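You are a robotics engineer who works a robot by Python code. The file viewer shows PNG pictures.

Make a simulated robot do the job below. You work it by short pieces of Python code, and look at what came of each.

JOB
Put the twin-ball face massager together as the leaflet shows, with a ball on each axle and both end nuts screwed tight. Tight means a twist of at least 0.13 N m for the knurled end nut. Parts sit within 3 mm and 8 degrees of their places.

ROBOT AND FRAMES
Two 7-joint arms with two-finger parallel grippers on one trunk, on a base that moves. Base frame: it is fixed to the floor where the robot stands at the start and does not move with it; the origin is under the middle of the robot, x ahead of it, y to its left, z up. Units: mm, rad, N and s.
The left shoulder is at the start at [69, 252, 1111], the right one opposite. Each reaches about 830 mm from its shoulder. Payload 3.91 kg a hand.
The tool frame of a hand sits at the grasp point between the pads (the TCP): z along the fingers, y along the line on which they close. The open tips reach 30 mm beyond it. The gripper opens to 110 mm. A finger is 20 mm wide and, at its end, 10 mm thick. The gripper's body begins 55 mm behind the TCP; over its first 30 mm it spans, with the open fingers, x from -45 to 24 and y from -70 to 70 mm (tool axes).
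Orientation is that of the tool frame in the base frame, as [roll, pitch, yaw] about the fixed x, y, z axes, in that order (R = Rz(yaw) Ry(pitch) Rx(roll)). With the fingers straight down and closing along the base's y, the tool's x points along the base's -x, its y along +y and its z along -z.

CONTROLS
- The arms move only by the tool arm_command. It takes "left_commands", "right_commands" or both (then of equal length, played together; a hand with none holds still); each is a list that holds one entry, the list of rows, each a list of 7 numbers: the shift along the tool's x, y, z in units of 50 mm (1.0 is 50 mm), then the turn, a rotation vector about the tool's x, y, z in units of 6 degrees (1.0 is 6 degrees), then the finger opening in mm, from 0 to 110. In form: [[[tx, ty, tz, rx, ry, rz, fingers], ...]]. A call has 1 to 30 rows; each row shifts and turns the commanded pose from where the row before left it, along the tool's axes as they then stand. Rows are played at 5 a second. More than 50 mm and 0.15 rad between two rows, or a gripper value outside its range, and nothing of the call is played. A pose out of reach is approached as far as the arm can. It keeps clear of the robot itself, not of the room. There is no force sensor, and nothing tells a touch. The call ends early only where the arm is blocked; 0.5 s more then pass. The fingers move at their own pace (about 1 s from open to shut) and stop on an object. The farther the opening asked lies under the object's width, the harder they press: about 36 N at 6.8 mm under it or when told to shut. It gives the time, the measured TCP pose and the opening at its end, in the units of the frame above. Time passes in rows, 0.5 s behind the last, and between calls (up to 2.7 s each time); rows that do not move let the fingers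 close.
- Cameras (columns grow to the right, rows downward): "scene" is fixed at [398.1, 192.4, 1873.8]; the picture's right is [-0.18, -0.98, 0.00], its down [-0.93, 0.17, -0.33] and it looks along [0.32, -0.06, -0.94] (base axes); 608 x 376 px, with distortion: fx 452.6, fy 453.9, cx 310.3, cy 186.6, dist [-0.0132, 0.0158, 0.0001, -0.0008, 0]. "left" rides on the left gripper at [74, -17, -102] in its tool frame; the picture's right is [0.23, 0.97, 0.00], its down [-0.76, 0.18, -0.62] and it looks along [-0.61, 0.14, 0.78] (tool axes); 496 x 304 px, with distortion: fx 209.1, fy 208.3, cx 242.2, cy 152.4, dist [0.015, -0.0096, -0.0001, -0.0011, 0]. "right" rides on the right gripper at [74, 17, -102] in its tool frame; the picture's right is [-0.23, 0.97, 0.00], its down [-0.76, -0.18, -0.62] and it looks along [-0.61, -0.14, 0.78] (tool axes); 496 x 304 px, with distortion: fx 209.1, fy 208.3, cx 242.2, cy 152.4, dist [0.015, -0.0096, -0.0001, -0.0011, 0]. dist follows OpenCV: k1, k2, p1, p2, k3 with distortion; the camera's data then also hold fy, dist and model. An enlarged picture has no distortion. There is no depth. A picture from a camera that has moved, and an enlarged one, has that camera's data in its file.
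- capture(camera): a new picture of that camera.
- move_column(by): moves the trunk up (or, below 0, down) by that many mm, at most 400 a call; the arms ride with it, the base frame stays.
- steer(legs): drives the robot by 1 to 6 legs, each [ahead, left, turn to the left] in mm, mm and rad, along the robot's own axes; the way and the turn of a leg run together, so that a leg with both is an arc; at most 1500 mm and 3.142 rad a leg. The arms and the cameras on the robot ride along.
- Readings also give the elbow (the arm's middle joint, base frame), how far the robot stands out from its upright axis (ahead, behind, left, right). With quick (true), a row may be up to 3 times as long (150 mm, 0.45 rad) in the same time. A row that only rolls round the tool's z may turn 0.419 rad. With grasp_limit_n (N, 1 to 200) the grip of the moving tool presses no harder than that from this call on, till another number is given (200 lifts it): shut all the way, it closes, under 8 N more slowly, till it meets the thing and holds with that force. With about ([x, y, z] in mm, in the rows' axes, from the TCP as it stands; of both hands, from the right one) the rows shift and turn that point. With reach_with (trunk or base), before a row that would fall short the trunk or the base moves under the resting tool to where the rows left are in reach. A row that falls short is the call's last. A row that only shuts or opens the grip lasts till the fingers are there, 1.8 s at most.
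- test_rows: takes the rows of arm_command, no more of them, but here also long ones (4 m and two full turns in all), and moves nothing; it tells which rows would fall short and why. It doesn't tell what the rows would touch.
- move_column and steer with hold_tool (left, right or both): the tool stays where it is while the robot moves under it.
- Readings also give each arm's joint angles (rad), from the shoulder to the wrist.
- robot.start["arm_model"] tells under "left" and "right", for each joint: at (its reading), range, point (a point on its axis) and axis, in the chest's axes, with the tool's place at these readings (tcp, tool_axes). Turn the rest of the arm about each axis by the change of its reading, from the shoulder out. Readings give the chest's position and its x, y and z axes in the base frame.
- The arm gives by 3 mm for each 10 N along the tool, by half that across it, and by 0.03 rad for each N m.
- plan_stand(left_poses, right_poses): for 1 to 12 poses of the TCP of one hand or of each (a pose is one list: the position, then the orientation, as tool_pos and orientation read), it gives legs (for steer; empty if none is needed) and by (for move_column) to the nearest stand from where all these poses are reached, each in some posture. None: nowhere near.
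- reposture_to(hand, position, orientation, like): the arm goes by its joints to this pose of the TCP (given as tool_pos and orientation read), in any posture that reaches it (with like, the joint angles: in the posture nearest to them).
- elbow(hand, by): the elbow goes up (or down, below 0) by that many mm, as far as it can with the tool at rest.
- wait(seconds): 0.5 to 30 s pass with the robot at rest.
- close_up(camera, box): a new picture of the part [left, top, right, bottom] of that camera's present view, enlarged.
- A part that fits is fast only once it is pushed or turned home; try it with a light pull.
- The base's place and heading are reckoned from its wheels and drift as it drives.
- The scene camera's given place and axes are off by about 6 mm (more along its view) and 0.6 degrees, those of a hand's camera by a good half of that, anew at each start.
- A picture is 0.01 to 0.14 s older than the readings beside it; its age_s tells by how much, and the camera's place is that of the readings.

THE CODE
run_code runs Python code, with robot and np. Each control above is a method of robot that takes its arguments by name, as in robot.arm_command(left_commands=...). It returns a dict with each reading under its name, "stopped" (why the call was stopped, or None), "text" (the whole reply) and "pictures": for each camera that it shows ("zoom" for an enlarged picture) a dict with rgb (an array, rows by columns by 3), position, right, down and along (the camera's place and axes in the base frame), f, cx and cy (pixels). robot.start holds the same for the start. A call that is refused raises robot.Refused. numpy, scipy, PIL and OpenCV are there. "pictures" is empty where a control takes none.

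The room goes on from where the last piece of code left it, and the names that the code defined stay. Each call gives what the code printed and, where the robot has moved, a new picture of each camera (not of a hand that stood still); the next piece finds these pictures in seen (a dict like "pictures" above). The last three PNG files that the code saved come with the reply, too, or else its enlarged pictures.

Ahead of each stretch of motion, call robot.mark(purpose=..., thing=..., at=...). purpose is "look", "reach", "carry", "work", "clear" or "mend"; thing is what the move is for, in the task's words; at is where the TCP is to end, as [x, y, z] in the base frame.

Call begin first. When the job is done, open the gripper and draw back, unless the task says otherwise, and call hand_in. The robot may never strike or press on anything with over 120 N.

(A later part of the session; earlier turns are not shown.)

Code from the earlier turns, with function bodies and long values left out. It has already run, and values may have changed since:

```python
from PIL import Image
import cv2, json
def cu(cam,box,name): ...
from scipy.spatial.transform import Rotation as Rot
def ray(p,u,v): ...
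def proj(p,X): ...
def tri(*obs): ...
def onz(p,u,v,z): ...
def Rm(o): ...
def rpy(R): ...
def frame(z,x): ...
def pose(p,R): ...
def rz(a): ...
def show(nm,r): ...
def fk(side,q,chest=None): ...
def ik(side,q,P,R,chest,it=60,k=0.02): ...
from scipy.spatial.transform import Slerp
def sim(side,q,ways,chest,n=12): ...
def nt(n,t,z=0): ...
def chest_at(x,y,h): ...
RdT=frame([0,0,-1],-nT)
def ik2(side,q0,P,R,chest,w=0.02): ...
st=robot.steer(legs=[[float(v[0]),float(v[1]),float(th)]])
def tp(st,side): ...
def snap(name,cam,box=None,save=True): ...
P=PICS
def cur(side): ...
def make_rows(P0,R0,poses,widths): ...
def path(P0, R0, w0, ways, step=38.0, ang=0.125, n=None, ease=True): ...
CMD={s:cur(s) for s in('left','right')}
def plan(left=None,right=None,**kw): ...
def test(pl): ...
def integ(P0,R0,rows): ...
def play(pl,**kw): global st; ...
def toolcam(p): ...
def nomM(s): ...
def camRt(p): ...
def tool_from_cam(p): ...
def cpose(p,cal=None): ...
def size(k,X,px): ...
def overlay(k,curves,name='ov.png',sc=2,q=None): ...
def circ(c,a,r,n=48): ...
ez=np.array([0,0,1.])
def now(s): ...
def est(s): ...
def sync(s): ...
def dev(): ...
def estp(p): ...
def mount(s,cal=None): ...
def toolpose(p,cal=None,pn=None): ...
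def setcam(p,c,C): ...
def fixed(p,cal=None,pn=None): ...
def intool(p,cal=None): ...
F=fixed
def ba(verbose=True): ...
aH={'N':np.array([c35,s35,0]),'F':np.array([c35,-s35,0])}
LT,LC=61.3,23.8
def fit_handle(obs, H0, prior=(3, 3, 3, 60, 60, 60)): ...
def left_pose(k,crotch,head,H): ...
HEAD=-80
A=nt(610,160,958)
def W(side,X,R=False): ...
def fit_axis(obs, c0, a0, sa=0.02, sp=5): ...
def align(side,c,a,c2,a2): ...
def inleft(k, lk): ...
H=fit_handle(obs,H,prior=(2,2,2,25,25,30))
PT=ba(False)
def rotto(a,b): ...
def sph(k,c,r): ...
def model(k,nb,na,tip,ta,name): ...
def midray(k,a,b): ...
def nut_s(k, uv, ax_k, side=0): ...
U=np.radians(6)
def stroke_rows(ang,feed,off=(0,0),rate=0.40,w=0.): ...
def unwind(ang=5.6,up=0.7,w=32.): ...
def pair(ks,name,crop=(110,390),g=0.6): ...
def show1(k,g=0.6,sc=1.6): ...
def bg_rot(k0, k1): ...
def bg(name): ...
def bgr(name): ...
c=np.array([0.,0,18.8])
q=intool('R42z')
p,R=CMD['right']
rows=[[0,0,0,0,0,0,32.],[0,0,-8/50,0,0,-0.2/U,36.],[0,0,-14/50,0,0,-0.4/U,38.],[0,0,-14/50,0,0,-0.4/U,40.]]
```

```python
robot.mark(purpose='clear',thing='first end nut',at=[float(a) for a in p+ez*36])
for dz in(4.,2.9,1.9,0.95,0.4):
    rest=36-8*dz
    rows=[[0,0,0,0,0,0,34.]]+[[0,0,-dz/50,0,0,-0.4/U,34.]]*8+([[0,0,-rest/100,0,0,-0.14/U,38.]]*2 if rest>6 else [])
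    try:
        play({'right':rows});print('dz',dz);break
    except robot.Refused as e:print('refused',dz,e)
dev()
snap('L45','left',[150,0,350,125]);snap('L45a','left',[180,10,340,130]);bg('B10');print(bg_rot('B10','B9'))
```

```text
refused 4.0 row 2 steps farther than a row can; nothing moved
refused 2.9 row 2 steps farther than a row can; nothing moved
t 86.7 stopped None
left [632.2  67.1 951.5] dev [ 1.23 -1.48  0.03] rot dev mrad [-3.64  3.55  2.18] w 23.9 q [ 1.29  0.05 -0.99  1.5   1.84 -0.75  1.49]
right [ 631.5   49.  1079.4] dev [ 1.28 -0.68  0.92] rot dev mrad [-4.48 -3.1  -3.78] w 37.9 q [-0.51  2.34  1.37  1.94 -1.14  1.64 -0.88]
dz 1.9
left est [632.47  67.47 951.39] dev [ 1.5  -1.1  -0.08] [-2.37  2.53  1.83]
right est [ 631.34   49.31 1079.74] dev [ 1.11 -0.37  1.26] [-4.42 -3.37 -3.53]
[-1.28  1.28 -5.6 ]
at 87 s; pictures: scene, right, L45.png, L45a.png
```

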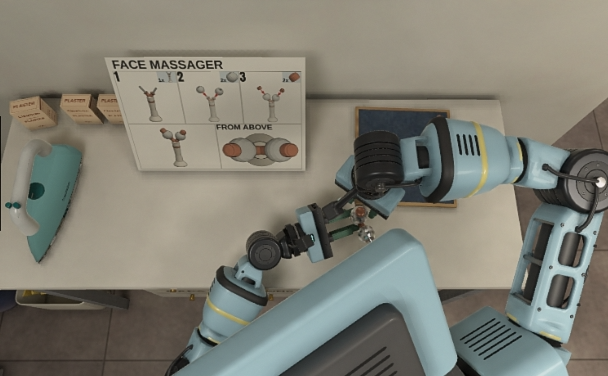

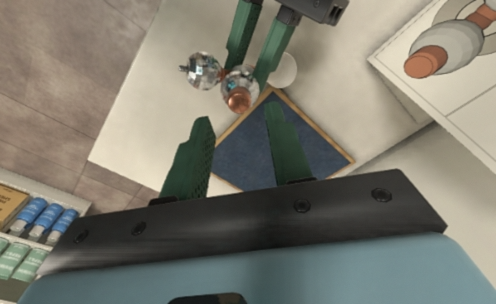

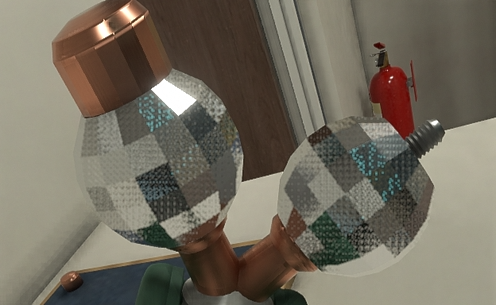

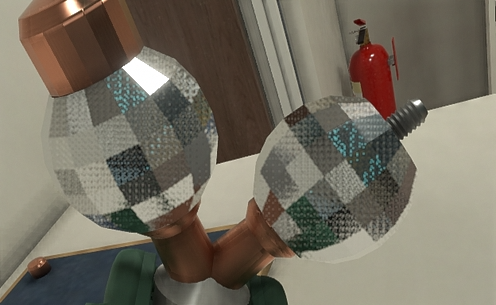

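```python
q=intool('L45a');print(proj(q,H[0]+H[1]@aH['N']*LT))
sync('left');sync('right')
pA,RA=left_pose('N',A,HEAD,H)
N2=np.array([892.9,-236.7,861.]);Rn2=rz(-15)@RdT
p,R=CMD['right']
rr=path(p,R,38,[(np.array([750,-75,1055]),rz(-30)@RdT,40),(N2+[-5,3,56],rz(-16)@RdT,40),(N2+ez*24,Rn2,40)],step=40)
pL,RL=CMD['left'];cr=pL+RL@H[0];sl=Slerp([0,1],Rot.from_matrix([RL,RA]))
k0=1;n=len(rr)-k0
wts=np.ones(n);wts[0]=wts[-1]=.55;us=np.cumsum(wts)/wts.sum()
rl=make_rows(pL,RL,[(pL,RL)]*k0+[((cr+(A-cr)*u)-sl(u).as_matrix()@H[0],sl(u).as_matrix()) for u in us],[0]*len(rr))
print(len(rr),np.abs(np.array(rl)[:,3:6]).max())
pl={'left':rl,'right':rr};r=test(pl)
if 'every row' in r['text']:
    robot.mark(purpose='reach',thing='second end nut',at=[float(a) for a in N2+ez*24])
    play(pl);dev()
    snap('L46','left',[150,0,350,125]);snap('R46z','right',[215,92,261,128])
    n2=PT['nut2'];overlay('R46z',[circ(n2,ez,8.4),circ(n2-ez*1.8,ez,10.),circ(n2-ez*12,ez,10.)],'o1.png')
```

```text
[417.65 105.02]
13 1.0415554715362465
{'left': 13, 'right': 13} every row is in reach
t 89.8 stopped None
left [619.4  66.8 949.9] dev [-1.22  1.14  1.32] rot dev mrad [ 1.94 -3.99 -1.64] w 23.9 q [ 1.27  0.08 -1.04  1.51  2.07 -0.66  2.48]
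right [ 891.8 -238.6  884.8] dev [-1.1 -1.9 -0.2] rot dev mrad [ 2.3   1.12 -4.84] w 40.4 q [-0.98  2.26  1.21  0.75 -1.31  1.41 -2.53]
left est [619.73  66.46 949.64] dev [-0.89  0.8   1.06] [ 2.51 -3.42 -2.59]
right est [ 891.14 -238.34  884.97] dev [-1.76 -1.64 -0.03] [ 1.38  0.86 -5.01]
at 90 s; pictures: scene, right, left, L46.png, R46z.png, o1.png
```

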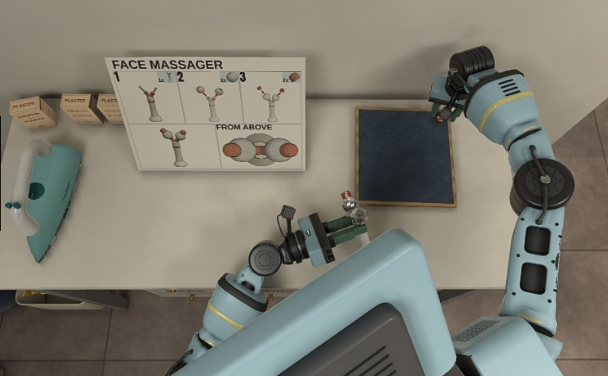

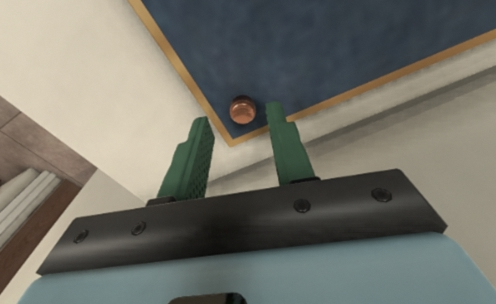

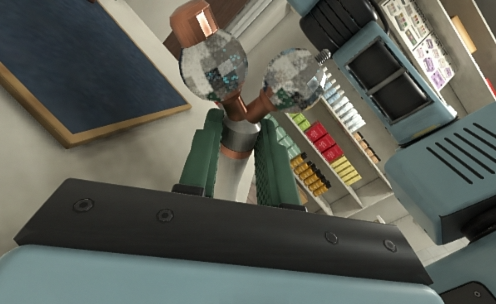

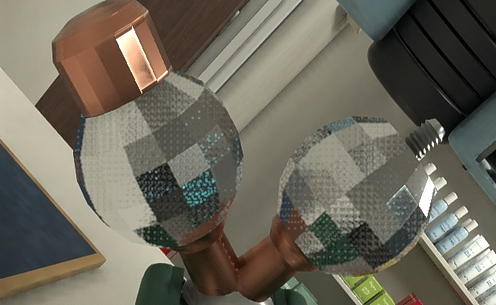

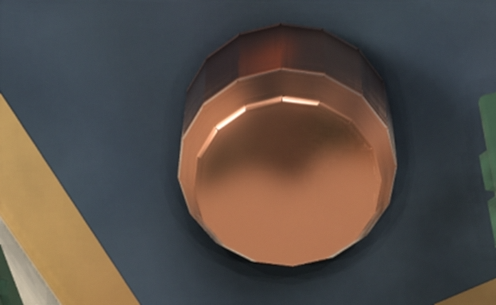

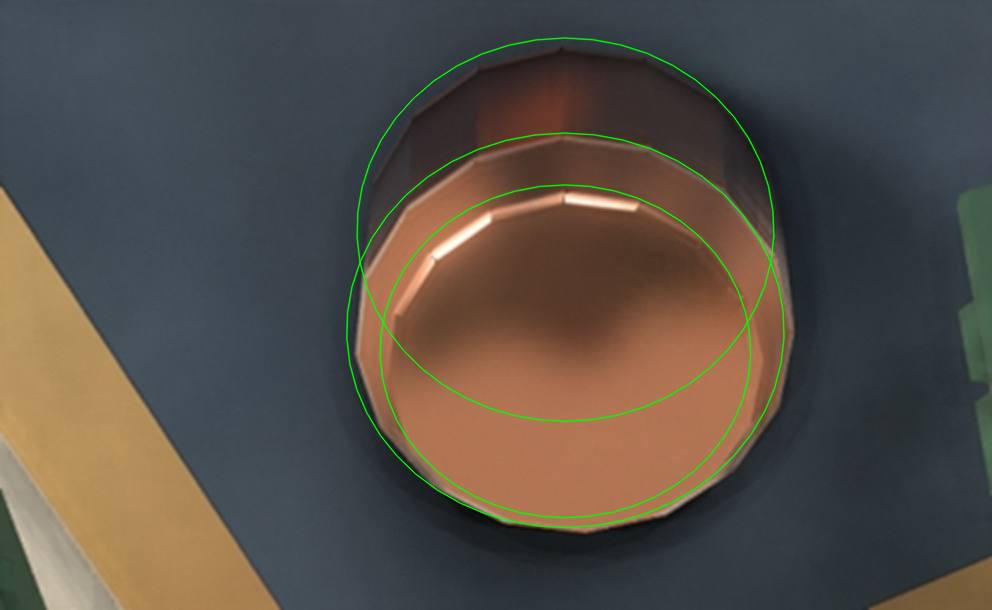

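```python
n2=onz(F('R46z'),288,180,841.9);print(n2)
sync('right')
N2=np.array([n2[0],n2[1],861.2])
pl=plan(right=[(N2,Rn2,30)],step=12)
robot.mark(purpose='reach',thing='second end nut',at=[float(a) for a in N2])
play(pl);dev()
snap('R47','right',[205,100,275,152]);
pr,Rr_=est('right');print(Rr_.T@(n2-pr))
c=np.array([0.,0,19.3]);q=intool('R47')
overlay('R47',[circ(c,ez,8.4),circ(c+ez*1.8,ez,10),circ(c+ez*12,ez,10)],'o1.png',q=q)
```

```text
[ 893.16 -236.25  841.9 ]
t 90.5 stopped None
left [619.4  66.8 949.6] dev [-1.22  1.14  1.02] rot dev mrad [ 3.35 -6.7   0.18] w 23.9 q [ 1.27  0.08 -1.04  1.51  2.07 -0.66  2.48]
right [ 894.2 -235.2  859.5] dev [ 1.04  1.05 -1.7 ] rot dev mrad [2.29 1.14 6.16] w 29.9 q [-1.04  2.29  1.21  0.7  -1.29  1.36 -2.56]
left est [619.71  66.45 949.32] dev [-0.91  0.8   0.74] [ 3.18 -5.35 -1.63]
right est [ 893.83 -234.84  859.85] dev [ 0.68  1.41 -1.35] [1.99 0.76 5.37]
[-0.01 -1.59 17.95]
at 91 s; pictures: scene, right, R47.png, o1.png
```

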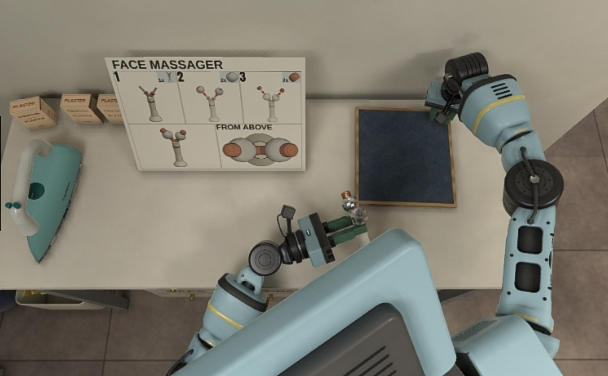

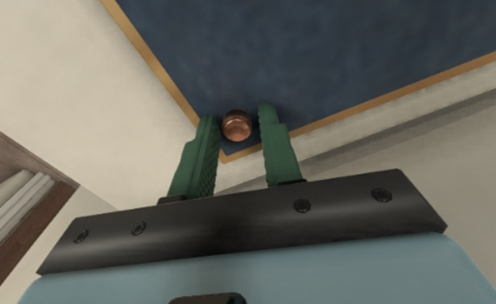

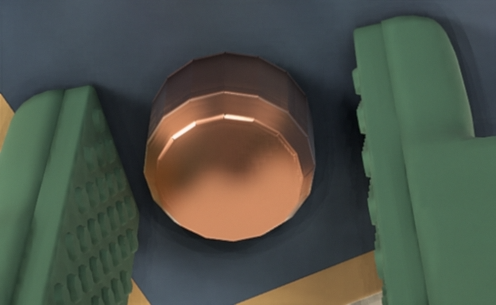

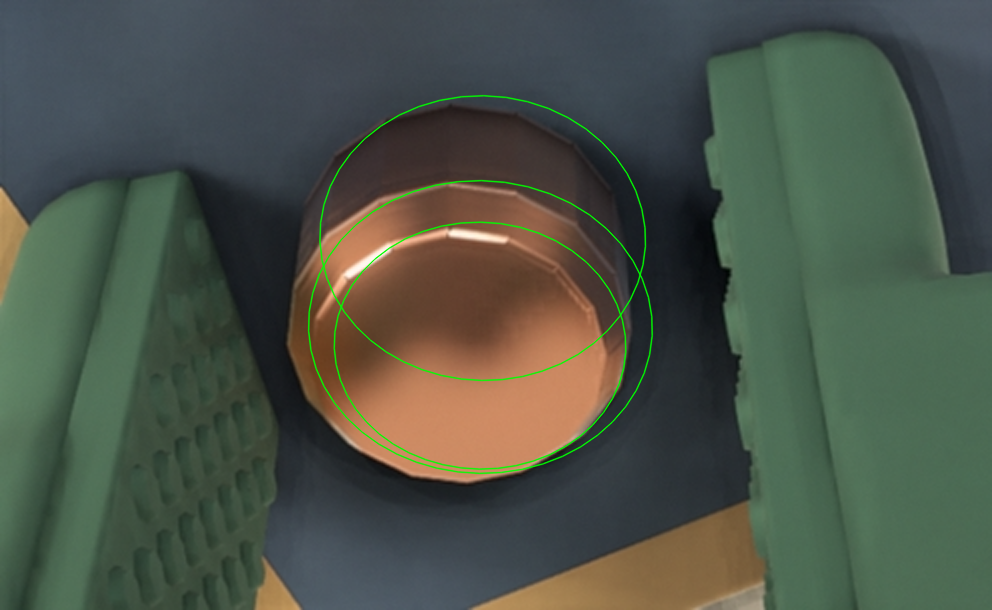

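```python
play({'right':[[0,-1.2/50,-0.6/50,0,0,0,26.],[0,0,0,0,0,0,0.]]},grasp_limit_n=14);dev()
snap('R48','right',[205,100,275,152]);
c=np.array([0.,0,19.3]);q=intool('R48')
overlay('R48',[circ(c,ez,8.4),circ(c+ez*1.8,ez,10),circ(c+ez*12,ez,10)],'o1.png',q=q)
```

```text
t 91.6 stopped None
left [619.4  66.7 949.5] dev [-1.22  1.04  0.92] rot dev mrad [ 3.35 -6.7   0.18] w 23.9 q [ 1.27  0.08 -1.04  1.51  2.07 -0.66  2.48]
right [ 893.  -237.2  860.4] dev [ 0.36  0.14 -1.4 ] rot dev mrad [-0.59  2.49  3.17] w 19.1 q [-1.03  2.28  1.2   0.72 -1.29  1.36 -2.55]
left est [619.7   66.35 949.27] dev [-0.92  0.7   0.69] [ 3.19 -5.34 -1.64]
right est [ 892.94 -237.4   860.55] dev [ 0.29 -0.07 -1.25] [0.69 1.27 2.58]
at 92 s; pictures: scene, right, R48.png, o1.png
```

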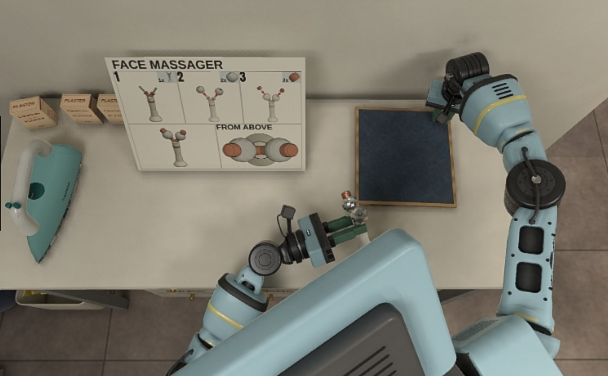

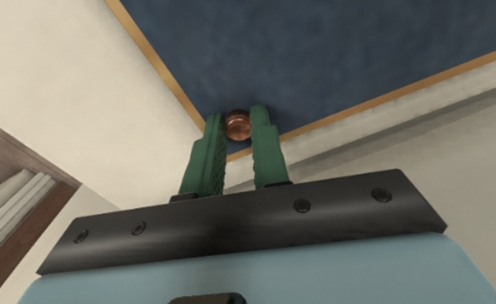

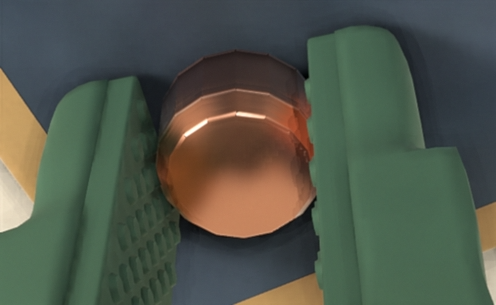

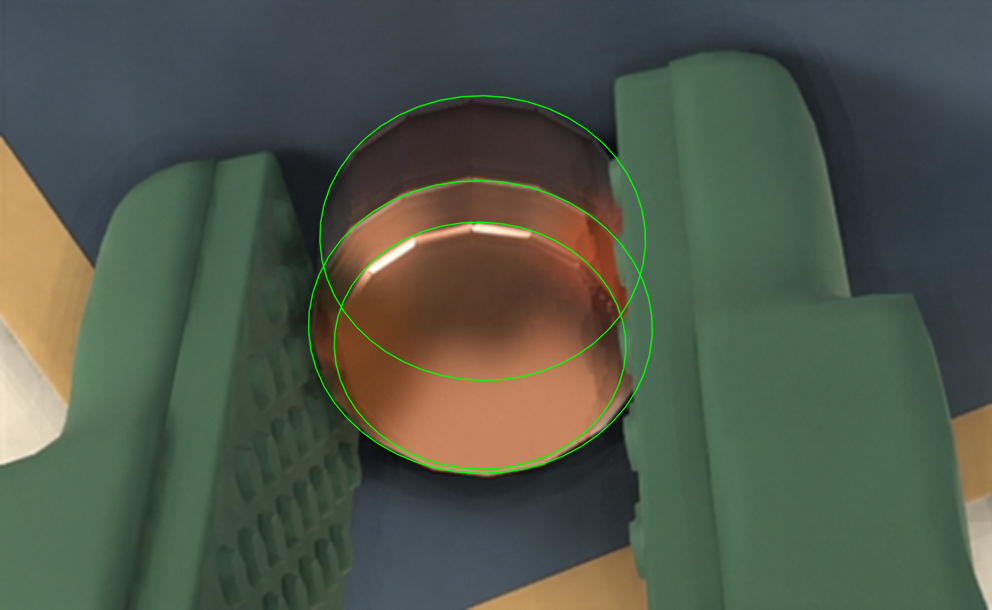

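```python
NUT=np.array([0,0,31.4])
tip=W('left',H[0]+H[1]@aH['N']*LT);ta=W('left',H[1]@aH['N'],True);print(tip,ta)
ta2=ta+np.array([.003,.008,0]);ta2/=np.linalg.norm(ta2)
Rs=rotto(ez,ta2)@rz(70)@RdT
hov=tip+ta2*4-Rs@NUT
sync('right');p,R=CMD['right']
pl=plan(right=[(p+[-6,3,36],rz(-12)@RdT,0),(np.array([730,-60,1052]),rz(42)@RdT,0),(hov+[8,-8,24],rz(67)@RdT,0),(hov,Rs,0)],step=38)
for r in pl['right']:r[6]=0.
r=test(pl)
if 'every row' in r['text']:
    robot.mark(purpose='carry',thing='second end nut to the axle',at=[float(a) for a in hov])
    play(pl);dev()
    snap('L49','left',[280,15,380,77]);snap('R49','right',[195,80,285,155]);
    nb=W('right',NUT);na=-est('right')[1][:,2];tip=W('left',H[0]+H[1]@aH['N']*LT);print(nb,na,tip-nb)
    model('L49',nb,na,tip,ta2,'o1.png');model('R49',nb,na,tip,ta2,'o2.png')
```

```text
[ 627.4    49.32 1019.98] [-0.01 -0.    1.  ]
{'right': 14} every row is in reach
t 94.9 stopped None
left [619.6  66.6 949.6] dev [-1.02  0.94  1.02] rot dev mrad [ 3.35 -6.7   0.18] w 23.9 q [ 1.28  0.09 -1.06  1.51  2.09 -0.65  2.48]
right [ 627.1   50.7 1053. ] dev [-0.22  1.21 -2.38] rot dev mrad [ 3.   -0.76 -0.17] w 19.1 q [-0.56  2.32  1.38  1.99 -1.19  1.6  -2.71]
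left est [619.86  66.31 949.31] dev [-0.76  0.65  0.73] [ 3.3  -5.41 -1.64]
right est [ 627.17   51.59 1053.16] dev [-0.14  2.1  -2.22] [ 3.61 -0.6  -0.24]
[ 627.26   51.55 1021.76] [-0.  0.  1.] [ 0.28 -2.29 -1.74]
at 95 s; pictures: scene, right, R49.png, o1.png, o2.png
```

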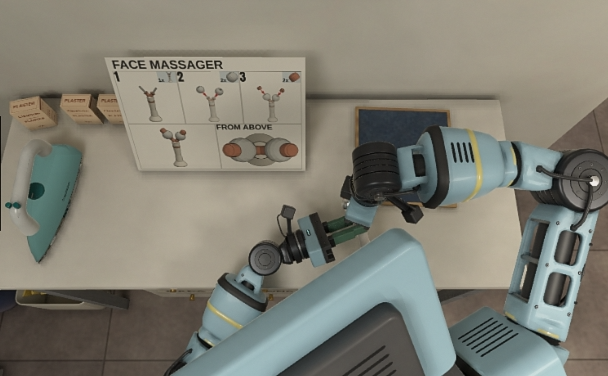

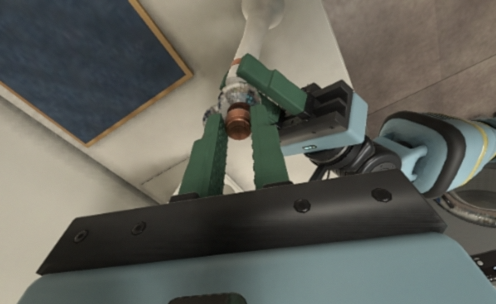

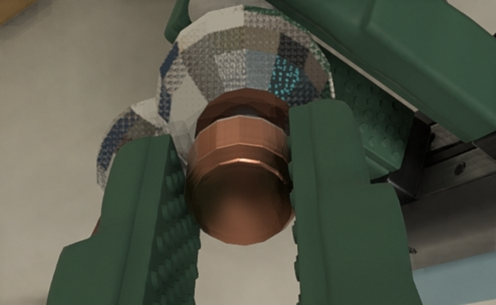

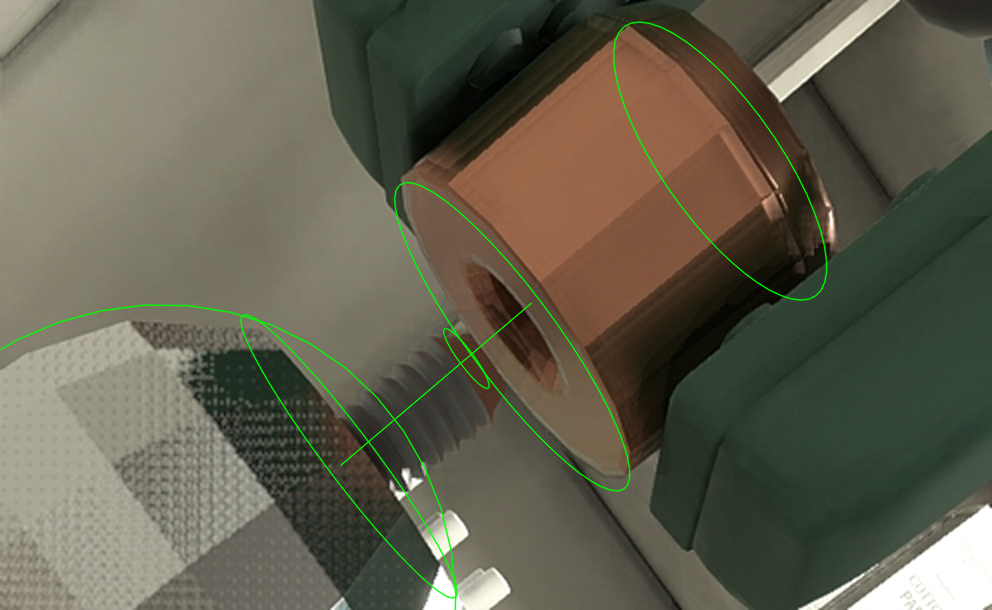

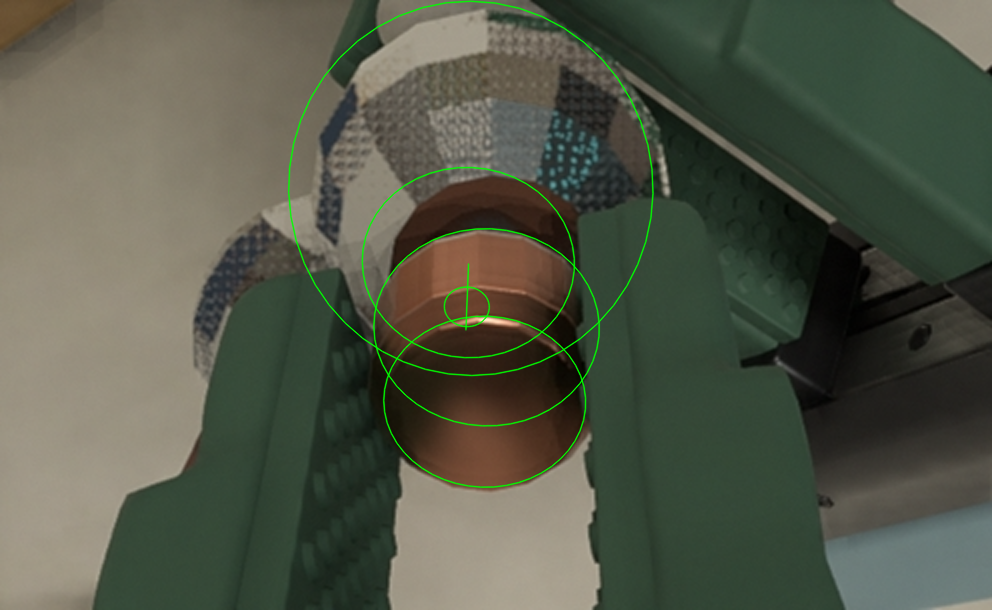

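```python
Image.fromarray(cv2.resize((255*(P['L49']['rgb'][110:270,150:330]/255.)**0.6).astype(np.uint8),None,fx=4,fy=4,interpolation=cv2.INTER_CUBIC)).save('v.png')
tip,ta=fit_axis([('L49',0,(240,179),.25),('L49',-5,(198,213),.2,'line'),('R49',-22.8,(246,97.5),.3),('R49',-7.8,(245,136.5),.4)],tip,ta2+[0,.01,0],sa=0.015)
nb,na=fit_axis([('L49',0,(258,163),.15),('R49',12,(242.5,202),.15)],nb,na,sa=0.005)
print(tip-nb)
model('L49',nb,na,tip,ta,'o1.png');model('R49',nb,na,tip,ta,'o2.png')
```

```text
[ 627.4    51.23 1020.08] axis [ 2.36  1.29 99.96] res [-0.3  0.6 -1.6 -1.3  1.2 -1.3  0.5 -0.   0.4  0.  -1.7 -0.1]
[ 627.28   51.36 1022.34] axis [ -0.65   0.18 100.  ] res [ 0.7  1.7 -1.5  1.2  0.  -0.   0.1  0.7 -0. ]
[ 0.12 -0.13 -2.26]
at 95 s; pictures: v.png, o1.png, o2.png
```

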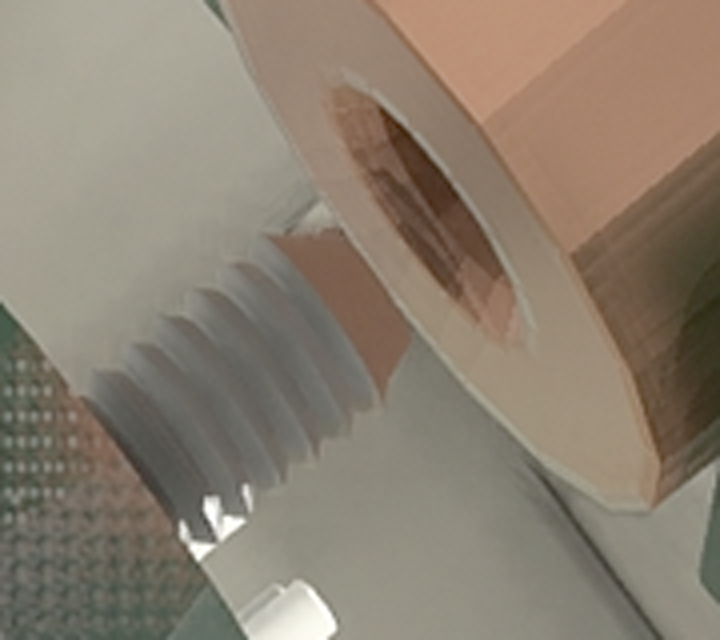

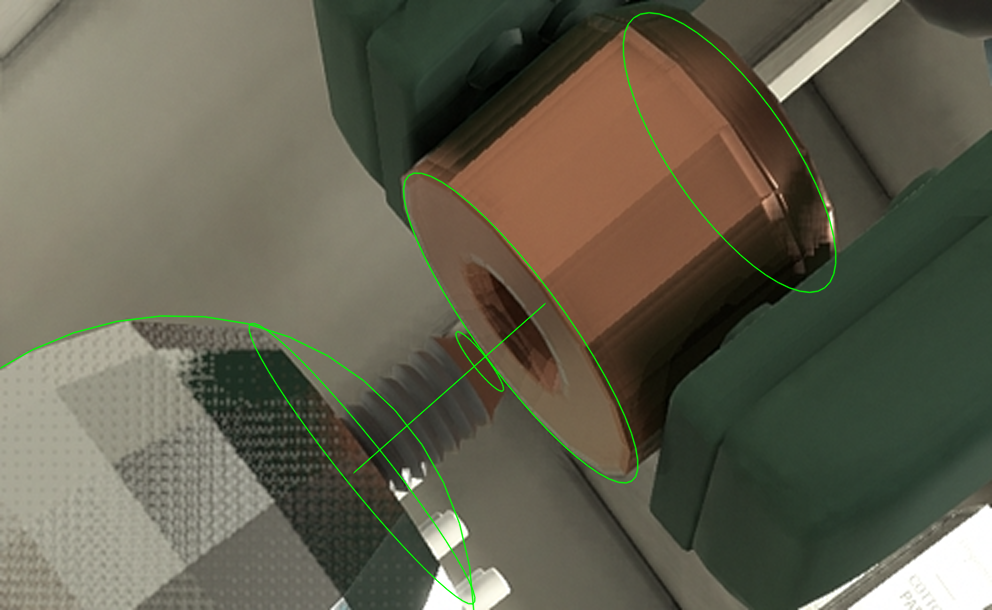

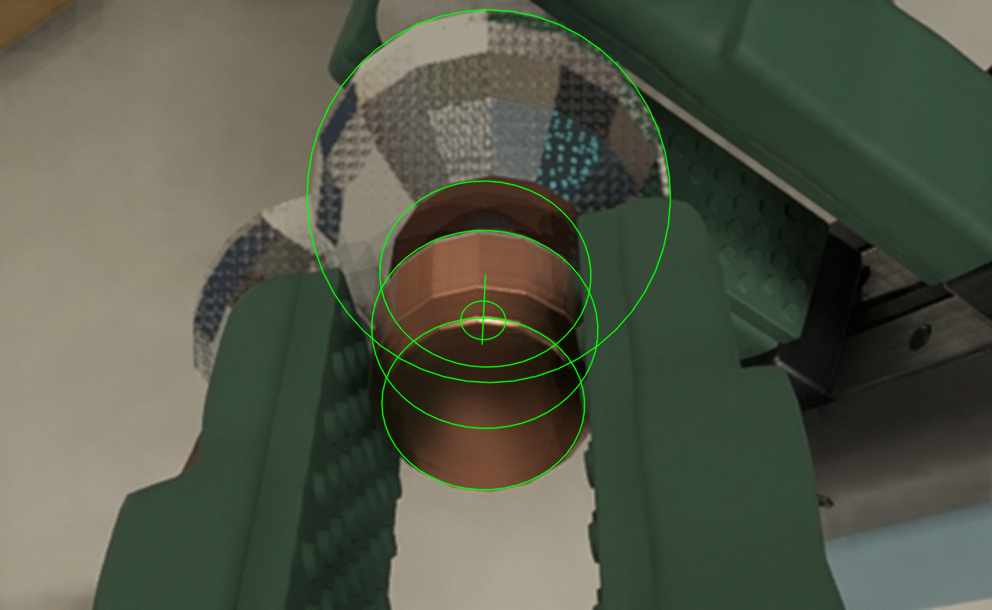

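```python
ta2=np.array([.003,.018,1]);ta2/=np.linalg.norm(ta2)
na=-est('right')[1][:,2]
T=align('right',nb,na,tip+ta2*0.8+[0.1,0,0],ta2)
bg('C0')
robot.mark(purpose='carry',thing='second end nut onto the thread',at=[float(a) for a in T[0]-ta2*5.2])
play({'right':make_rows(*CMD['right'],[T]+[(T[0]-ta2*d,T[1]) for d in(2,3.8,5.2)],[0]*4)});dev()
snap('L50','left',[280,15,380,77]);snap('R50','right',[195,80,285,155]);bg('C1');print(bg_rot('C0','C1'))
```

```text
t 95.9 stopped None
left [619.4  65.9 949.5] dev [-1.22  0.24  0.92] rot dev mrad [ 4.09 -1.26  0.46] w 23.9 q [ 1.28  0.09 -1.06  1.51  2.09 -0.65  2.48]
right [ 627.1   50.8 1047.2] dev [-0.46 -1.1   0.71] rot dev mrad [-2.02 -3.58  0.23] w 19.1 q [-0.56  2.33  1.36  1.99 -1.2   1.6  -2.71]
left est [619.78  65.98 949.17] dev [-0.84  0.32  0.59] [ 4.23 -1.91 -1.42]
right est [ 627.27   50.89 1047.37] dev [-0.3  -1.01  0.88] [-2.06 -2.61 -0.93]
[ 1.17  2.31 -0.2 ]
at 96 s; pictures: scene, right, L50.png, R50.png
```

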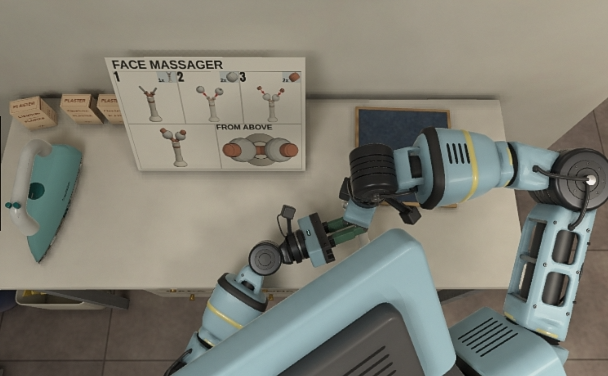

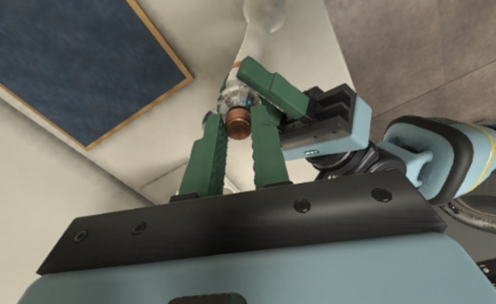

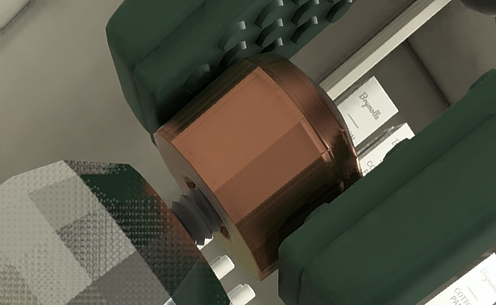

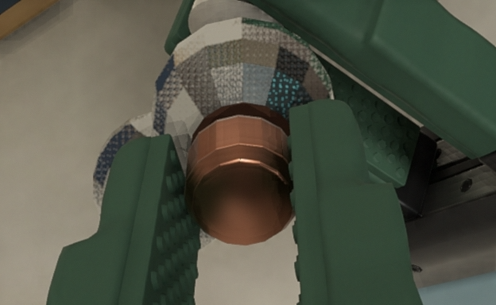

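```python
pL,RL=toolpose(P['L49']);tl=RL.T@(tip-pL)
Hold=H
H=fit_handle([(intool('L45a'),aH['N']*LT,(420,105),.2),(inleft('R49','L49'),aH['N']*(LT-22.8),(246,97.5),.6),(inleft('R49','L49'),aH['N']*(LT-7.8),(245,136.5),.6)],H,prior=(.3,.3,.5,50,15,5))
print(nut_s('L49',(201,90),'N'),nut_s('L50',(154,135),'N'))
rows=[[0,0,0.7/50,0,0,0,0.]]+stroke_rows(5.65,1.0);test({'right':rows})
robot.mark(purpose='work',thing='screw on the second end nut',at=[float(a) for a in CMD['right'][0]-ta2*1.7])
play({'right':rows});dev()
snap('L51','left',[280,15,380,77]);snap('R51','right',[195,80,285,155]);bg('C2');print(bg_rot('C0','C2'))
```

```text
res [ 0.5  1.1 -1.9  1.  -1.4  0.3  0.6  0.3 -0.3 -0.7 -0.6  0.5 -0.5]
crotch [ 9.46  0.21 18.34] rot deg [ 4.89 -0.73 -0.39] tips [array([59.89, 34.88, 21.96]), array([ 59.45, -35.19,  15.96])]
(np.float64(-2.14), array([-0.8, -1. ])) (np.float64(3.88), array([-2.5, -2.9]))
{'right': 16} every row is in reach
t 99.5 stopped None
left [618.9  66.2 949.8] dev [-1.72  0.54  1.22] rot dev mrad [ 0.6  -5.44 -2.11] w 23.9 q [ 1.27  0.09 -1.05  1.51  2.1  -0.65  2.46]
right [ 627.5   52.1 1046.1] dev [-0.06  0.23  1.31] rot dev mrad [-1.4  -9.66  3.05] w 18.8 q [-0.19  2.47  0.87  2.   -0.99  1.29  2.79]
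left est [619.24  66.2  949.43] dev [-1.38  0.55  0.85] [ 1.03 -5.51 -3.63]
right est [ 627.55   51.93 1046.11] dev [-0.01  0.06  1.33] [-1.33 -9.54  3.01]
[-1.65 -1.32 -2.12]
at 99 s; pictures: scene, right, L51.png, R51.png
```

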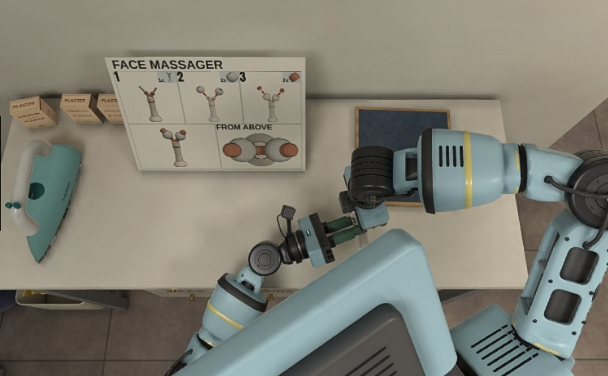

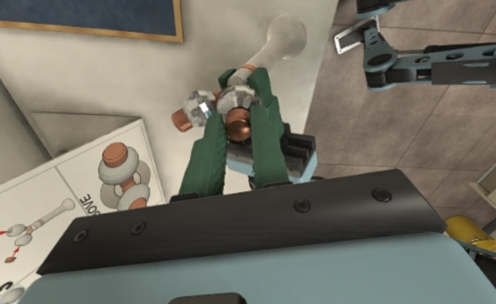

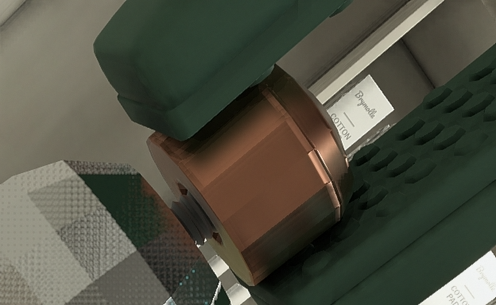

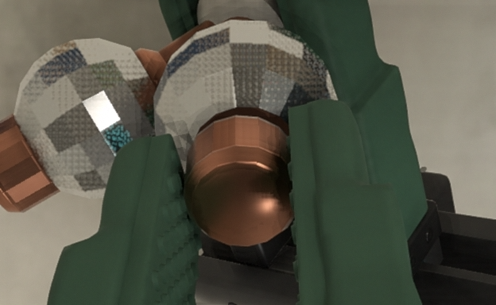

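```python
print(nut_s('L51',(146,140),'N'))
def nut_ov(k):
    c=np.array([0.,0,19.3]);overlay(k,[circ(c,ez,8.4),circ(c+ez*1.8,ez,10),circ(c+ez*12,ez,10)],'o1.png',q=intool(k))
play({'right':unwind(5.7,0.9,30.)});dev()
snap('L52','left',[280,15,380,77]);snap('R52','right',[215,100,262,152],save=False);nut_ov('R52')
```

```text
(np.float64(4.76), array([-1.5, -1.7]))
t 103.5 stopped None
left [619.3  66.  949.9] dev [-1.32  0.34  1.32] rot dev mrad [ 3.06 -5.74 -0.82] w 23.9 q [ 1.28  0.09 -1.06  1.51  2.09 -0.65  2.48]
right [ 628.    52.3 1047.5] dev [0.44 0.42 1.81] rot dev mrad [-8.21 -3.61  5.29] w 29.9 q [-0.71  2.33  1.54  1.99 -1.26  1.7  -2.73]
left est [619.67  66.06 949.55] dev [-0.95  0.4   0.97] [ 3.17 -5.05 -2.08]
right est [ 628.51   52.2  1047.47] dev [0.95 0.32 1.79] [-6.57 -3.8   5.47]
at 104 s; pictures: scene, right, L52.png, o1.png
```

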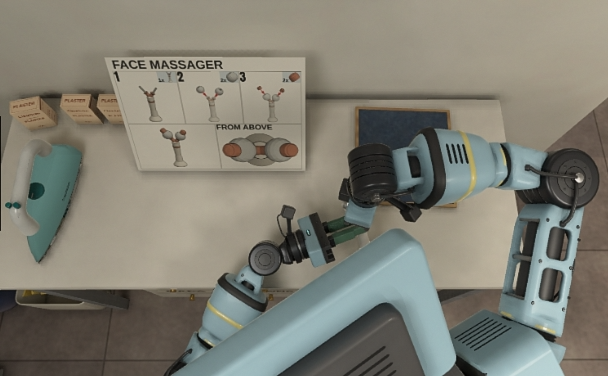

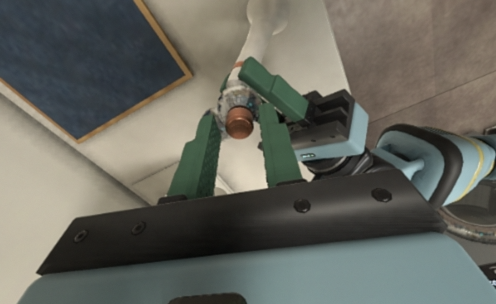

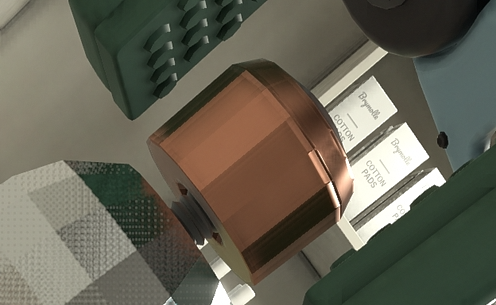

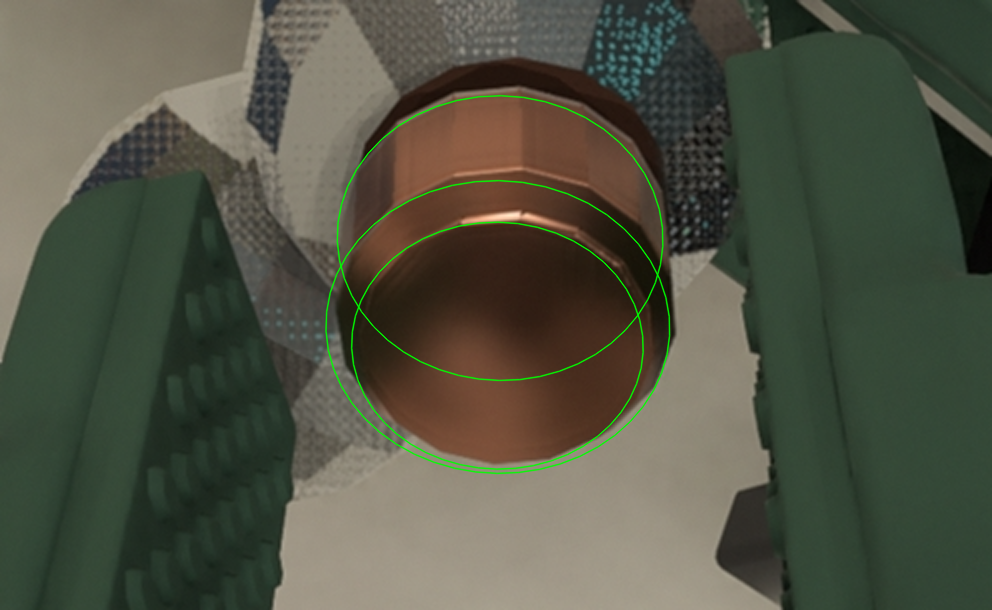

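```python
robot.mark(purpose='work',thing='screw on the second end nut',at=[float(a) for a in CMD['right'][0]-ta2*2.6])
play({'right':[[0,0.4/50,0.8/50,0,0,0,0.]]+stroke_rows(5.7,0.9,rate=0.41)},grasp_limit_n=14) if False else None
play({'right':[[0,0.4/50,0.8/50,0,0,0,26.],[0,0,0,0,0,0,0.]]+stroke_rows(5.7,0.9,rate=0.41)},grasp_limit_n=14)
snap('L53','left',[280,15,380,77]);bg('C3');print(bg_rot('C0','C3'))
if not st['stopped']:
    play({'right':unwind(5.7,0.0,30.)})
    snap('L54','left',[280,15,380,77]);snap('R54','right',[215,100,262,152],save=False);nut_ov('R54')
```

```text
t 107.6 stopped None
left [620.   66.8 948.8] dev [-0.62  1.14  0.22] rot dev mrad [ 2.48 -3.83 -1.82] w 23.9 q [ 1.27  0.09 -1.05  1.51  2.1  -0.65  2.47]
right [ 626.4   52.  1044.8] dev [-0.8  -0.04  0.82] rot dev mrad [-2.07 -3.51 -4.07] w 19.3 q [-0.2   2.47  0.88  2.   -1.    1.29  2.8 ]
[-0.81  1.68 -2.26]
t 111.5 stopped None
left [620.4  66.8 949. ] dev [-0.22  1.14  0.42] rot dev mrad [ 2.48 -3.83 -1.82] w 23.9 q [ 1.27  0.09 -1.05  1.51  2.1  -0.65  2.47]
right [ 627.    50.6 1043.7] dev [-0.2  -1.44 -0.28] rot dev mrad [-1.98 -6.82  6.27] w 30.1 q [-0.71  2.32  1.53  2.   -1.27  1.69 -2.73]
at 112 s; pictures: scene, L53.png, L54.png, o1.png
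```

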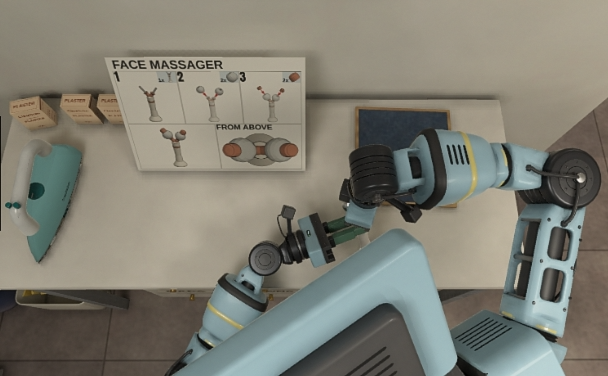

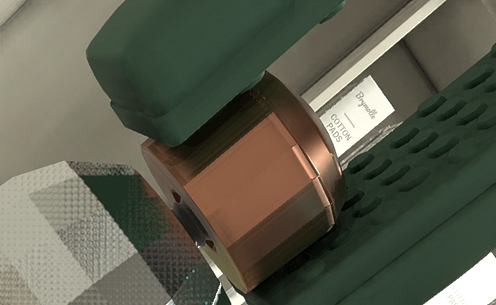

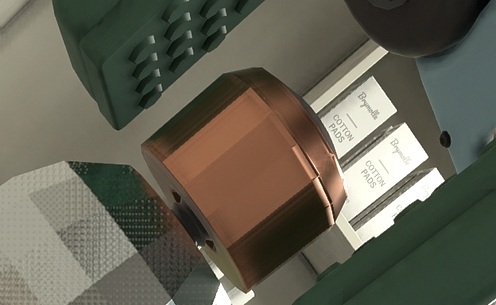

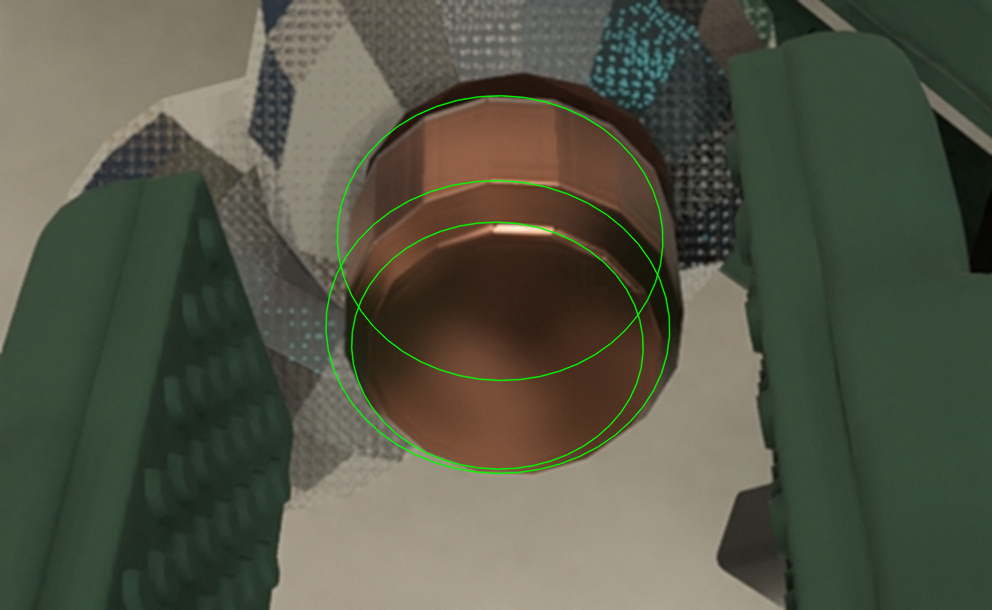

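```python
print(nut_s('L54',(140,146),'N'))
play({'right':[[0,0.4/50,0,0,0,0,26.],[0,0,0,0,0,0,0.]]+stroke_rows(5.7,0.9,rate=0.41)},grasp_limit_n=14)
snap('L55','left',[280,15,380,77],save=False);bg('C4')
if not st['stopped']:
    play({'right':unwind(5.7,0.0,30.)});bg('C5');print(bg_rot('C5','C4'))
    snap('L56','left',[280,15,380,77]);snap('R56','right',[215,100,262,152],save=False);nut_ov('R56')
```

```text
(np.float64(5.58), array([-1.9, -2. ]))
t 116.0 stopped None
left [620.5  66.6 949.1] dev [-0.12  0.94  0.52] rot dev mrad [ 2.48 -3.83 -1.82] w 23.9 q [ 1.28  0.09 -1.06  1.51  2.09 -0.65  2.47]
right [ 626.6   49.9 1042.8] dev [-0.24 -2.3  -0.28] rot dev mrad [-3.95 -4.71 -4.04] w 19.3 q [-0.21  2.46  0.89  2.   -1.01  1.3   2.81]
t 119.9 stopped None
left [620.5  66.8 949.3] dev [-0.12  1.14  0.72] rot dev mrad [ 2.52 -5.91 -0.64] w 23.9 q [ 1.28  0.09 -1.06  1.52  2.09 -0.64  2.48]
right [ 626.4   49.6 1042.9] dev [-0.44 -2.6  -0.18] rot dev mrad [ 1.25  1.64 -0.89] w 30.6 q [-0.7   2.32  1.53  2.   -1.25  1.69 -2.72]
[  4.3    8.03 -43.28]
at 120 s; pictures: scene, L56.png, o1.png
```

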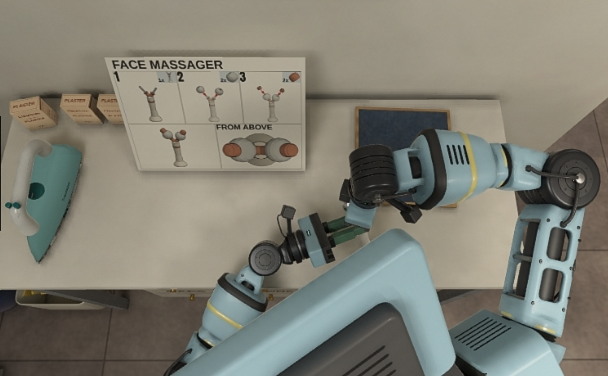

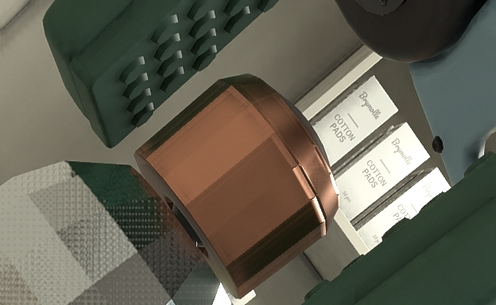

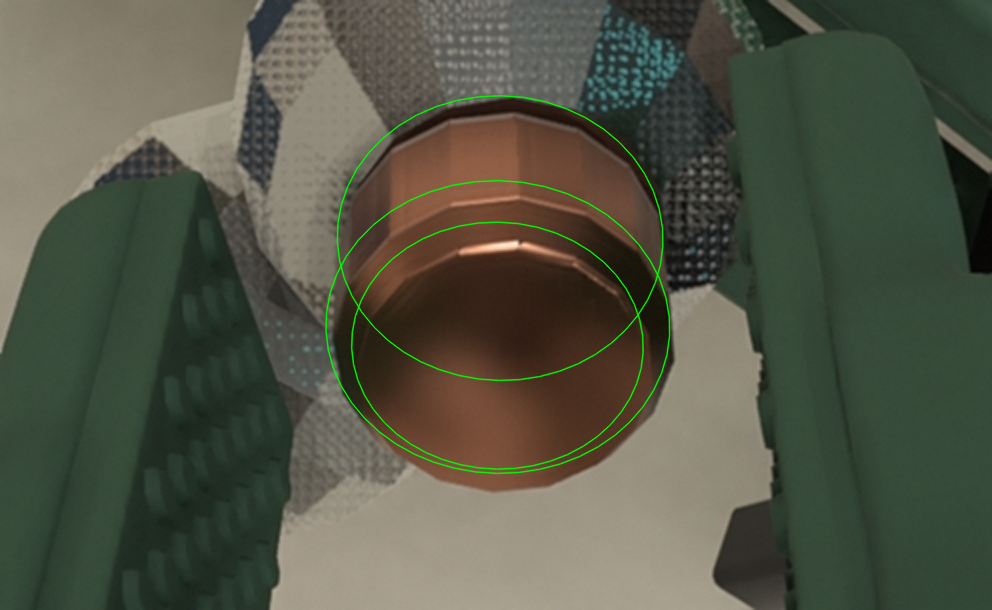

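```python
print(nut_s('L56',(133,153),'N'))
BGBOX=[292,112,382,188]
bg('D0');Image.fromarray(P['D0']['rgb']).save('D0.png')
play({'right':[[-1.0/50,0.3/50,0,0,0,0,26.],[0,0,0,0,0,0,0.]]+stroke_rows(5.7,0.9,rate=0.41)},grasp_limit_n=14)
snap('L57','left',[280,15,380,77]);bg('D1');print(bg_rot('D0','D1'));Image.fromarray(P['D1']['rgb']).save('D1.png')
```

```text
(np.float64(6.52), array([-2.3, -2.5]))
t 124.1 stopped None
left [620.1  66.5 949. ] dev [-0.52  0.84  0.42] rot dev mrad [ 3.26 -0.47 -2.36] w 23.9 q [ 1.28  0.09 -1.06  1.51  2.09 -0.65  2.48]
right [ 627.5   51.3 1043.1] dev [ 0.47 -1.91  0.94] rot dev mrad [ 0.35 -7.46 -6.  ] w 18.9 q [-0.21  2.46  0.9   2.   -1.02  1.3   2.82]
[-0.56  5.78 -1.78]
at 124 s; pictures: scene, right, D0.png, L57.png, D1.png
```

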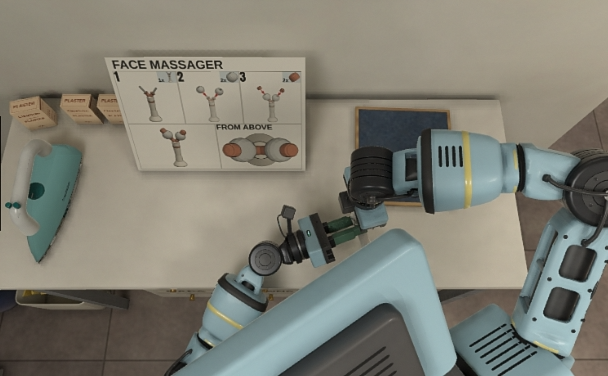

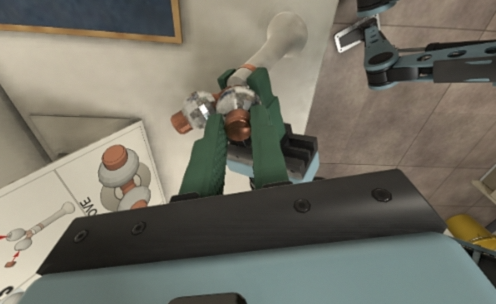

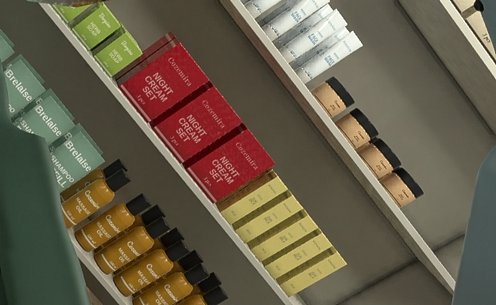

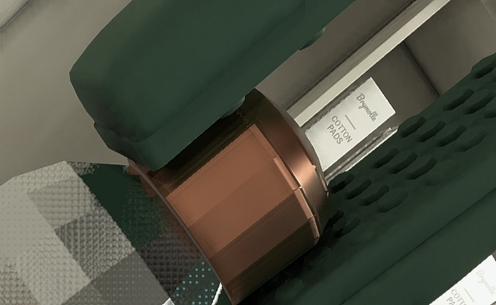

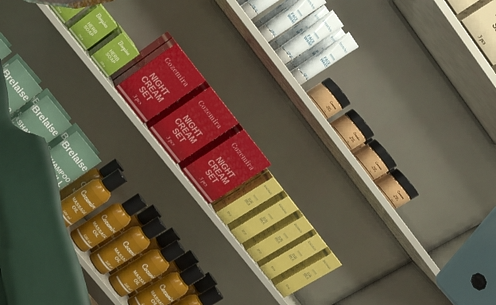

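```python
robot.mark(purpose='work',thing='screw the second end nut tight',at=[float(a) for a in CMD['right'][0]-ta2*0.4])
play({'right':unwind(3.93,0.0,30.)});bg('D2');print(bg_rot('D2','D1'))
snap('L58','left',[280,15,380,77]);snap('R58','right',[215,100,262,152],save=False);nut_ov('R58')
```

```text
t 126.9 stopped None
left [620.5  66.9 949. ] dev [-0.12  1.24  0.42] rot dev mrad [ 2.46 -1.75 -0.  ] w 23.9 q [ 1.28  0.09 -1.06  1.51  2.09 -0.65  2.48]
right [ 628.4   52.1 1041.4] dev [ 1.37 -1.11 -0.76] rot dev mrad [-0.74 -4.61  1.87] w 29.7 q [-0.59  2.33  1.38  2.   -1.22  1.6  -0.98]
[-0.34  0.88 -2.11]
at 127 s; pictures: scene, right, L58.png, o1.png
```

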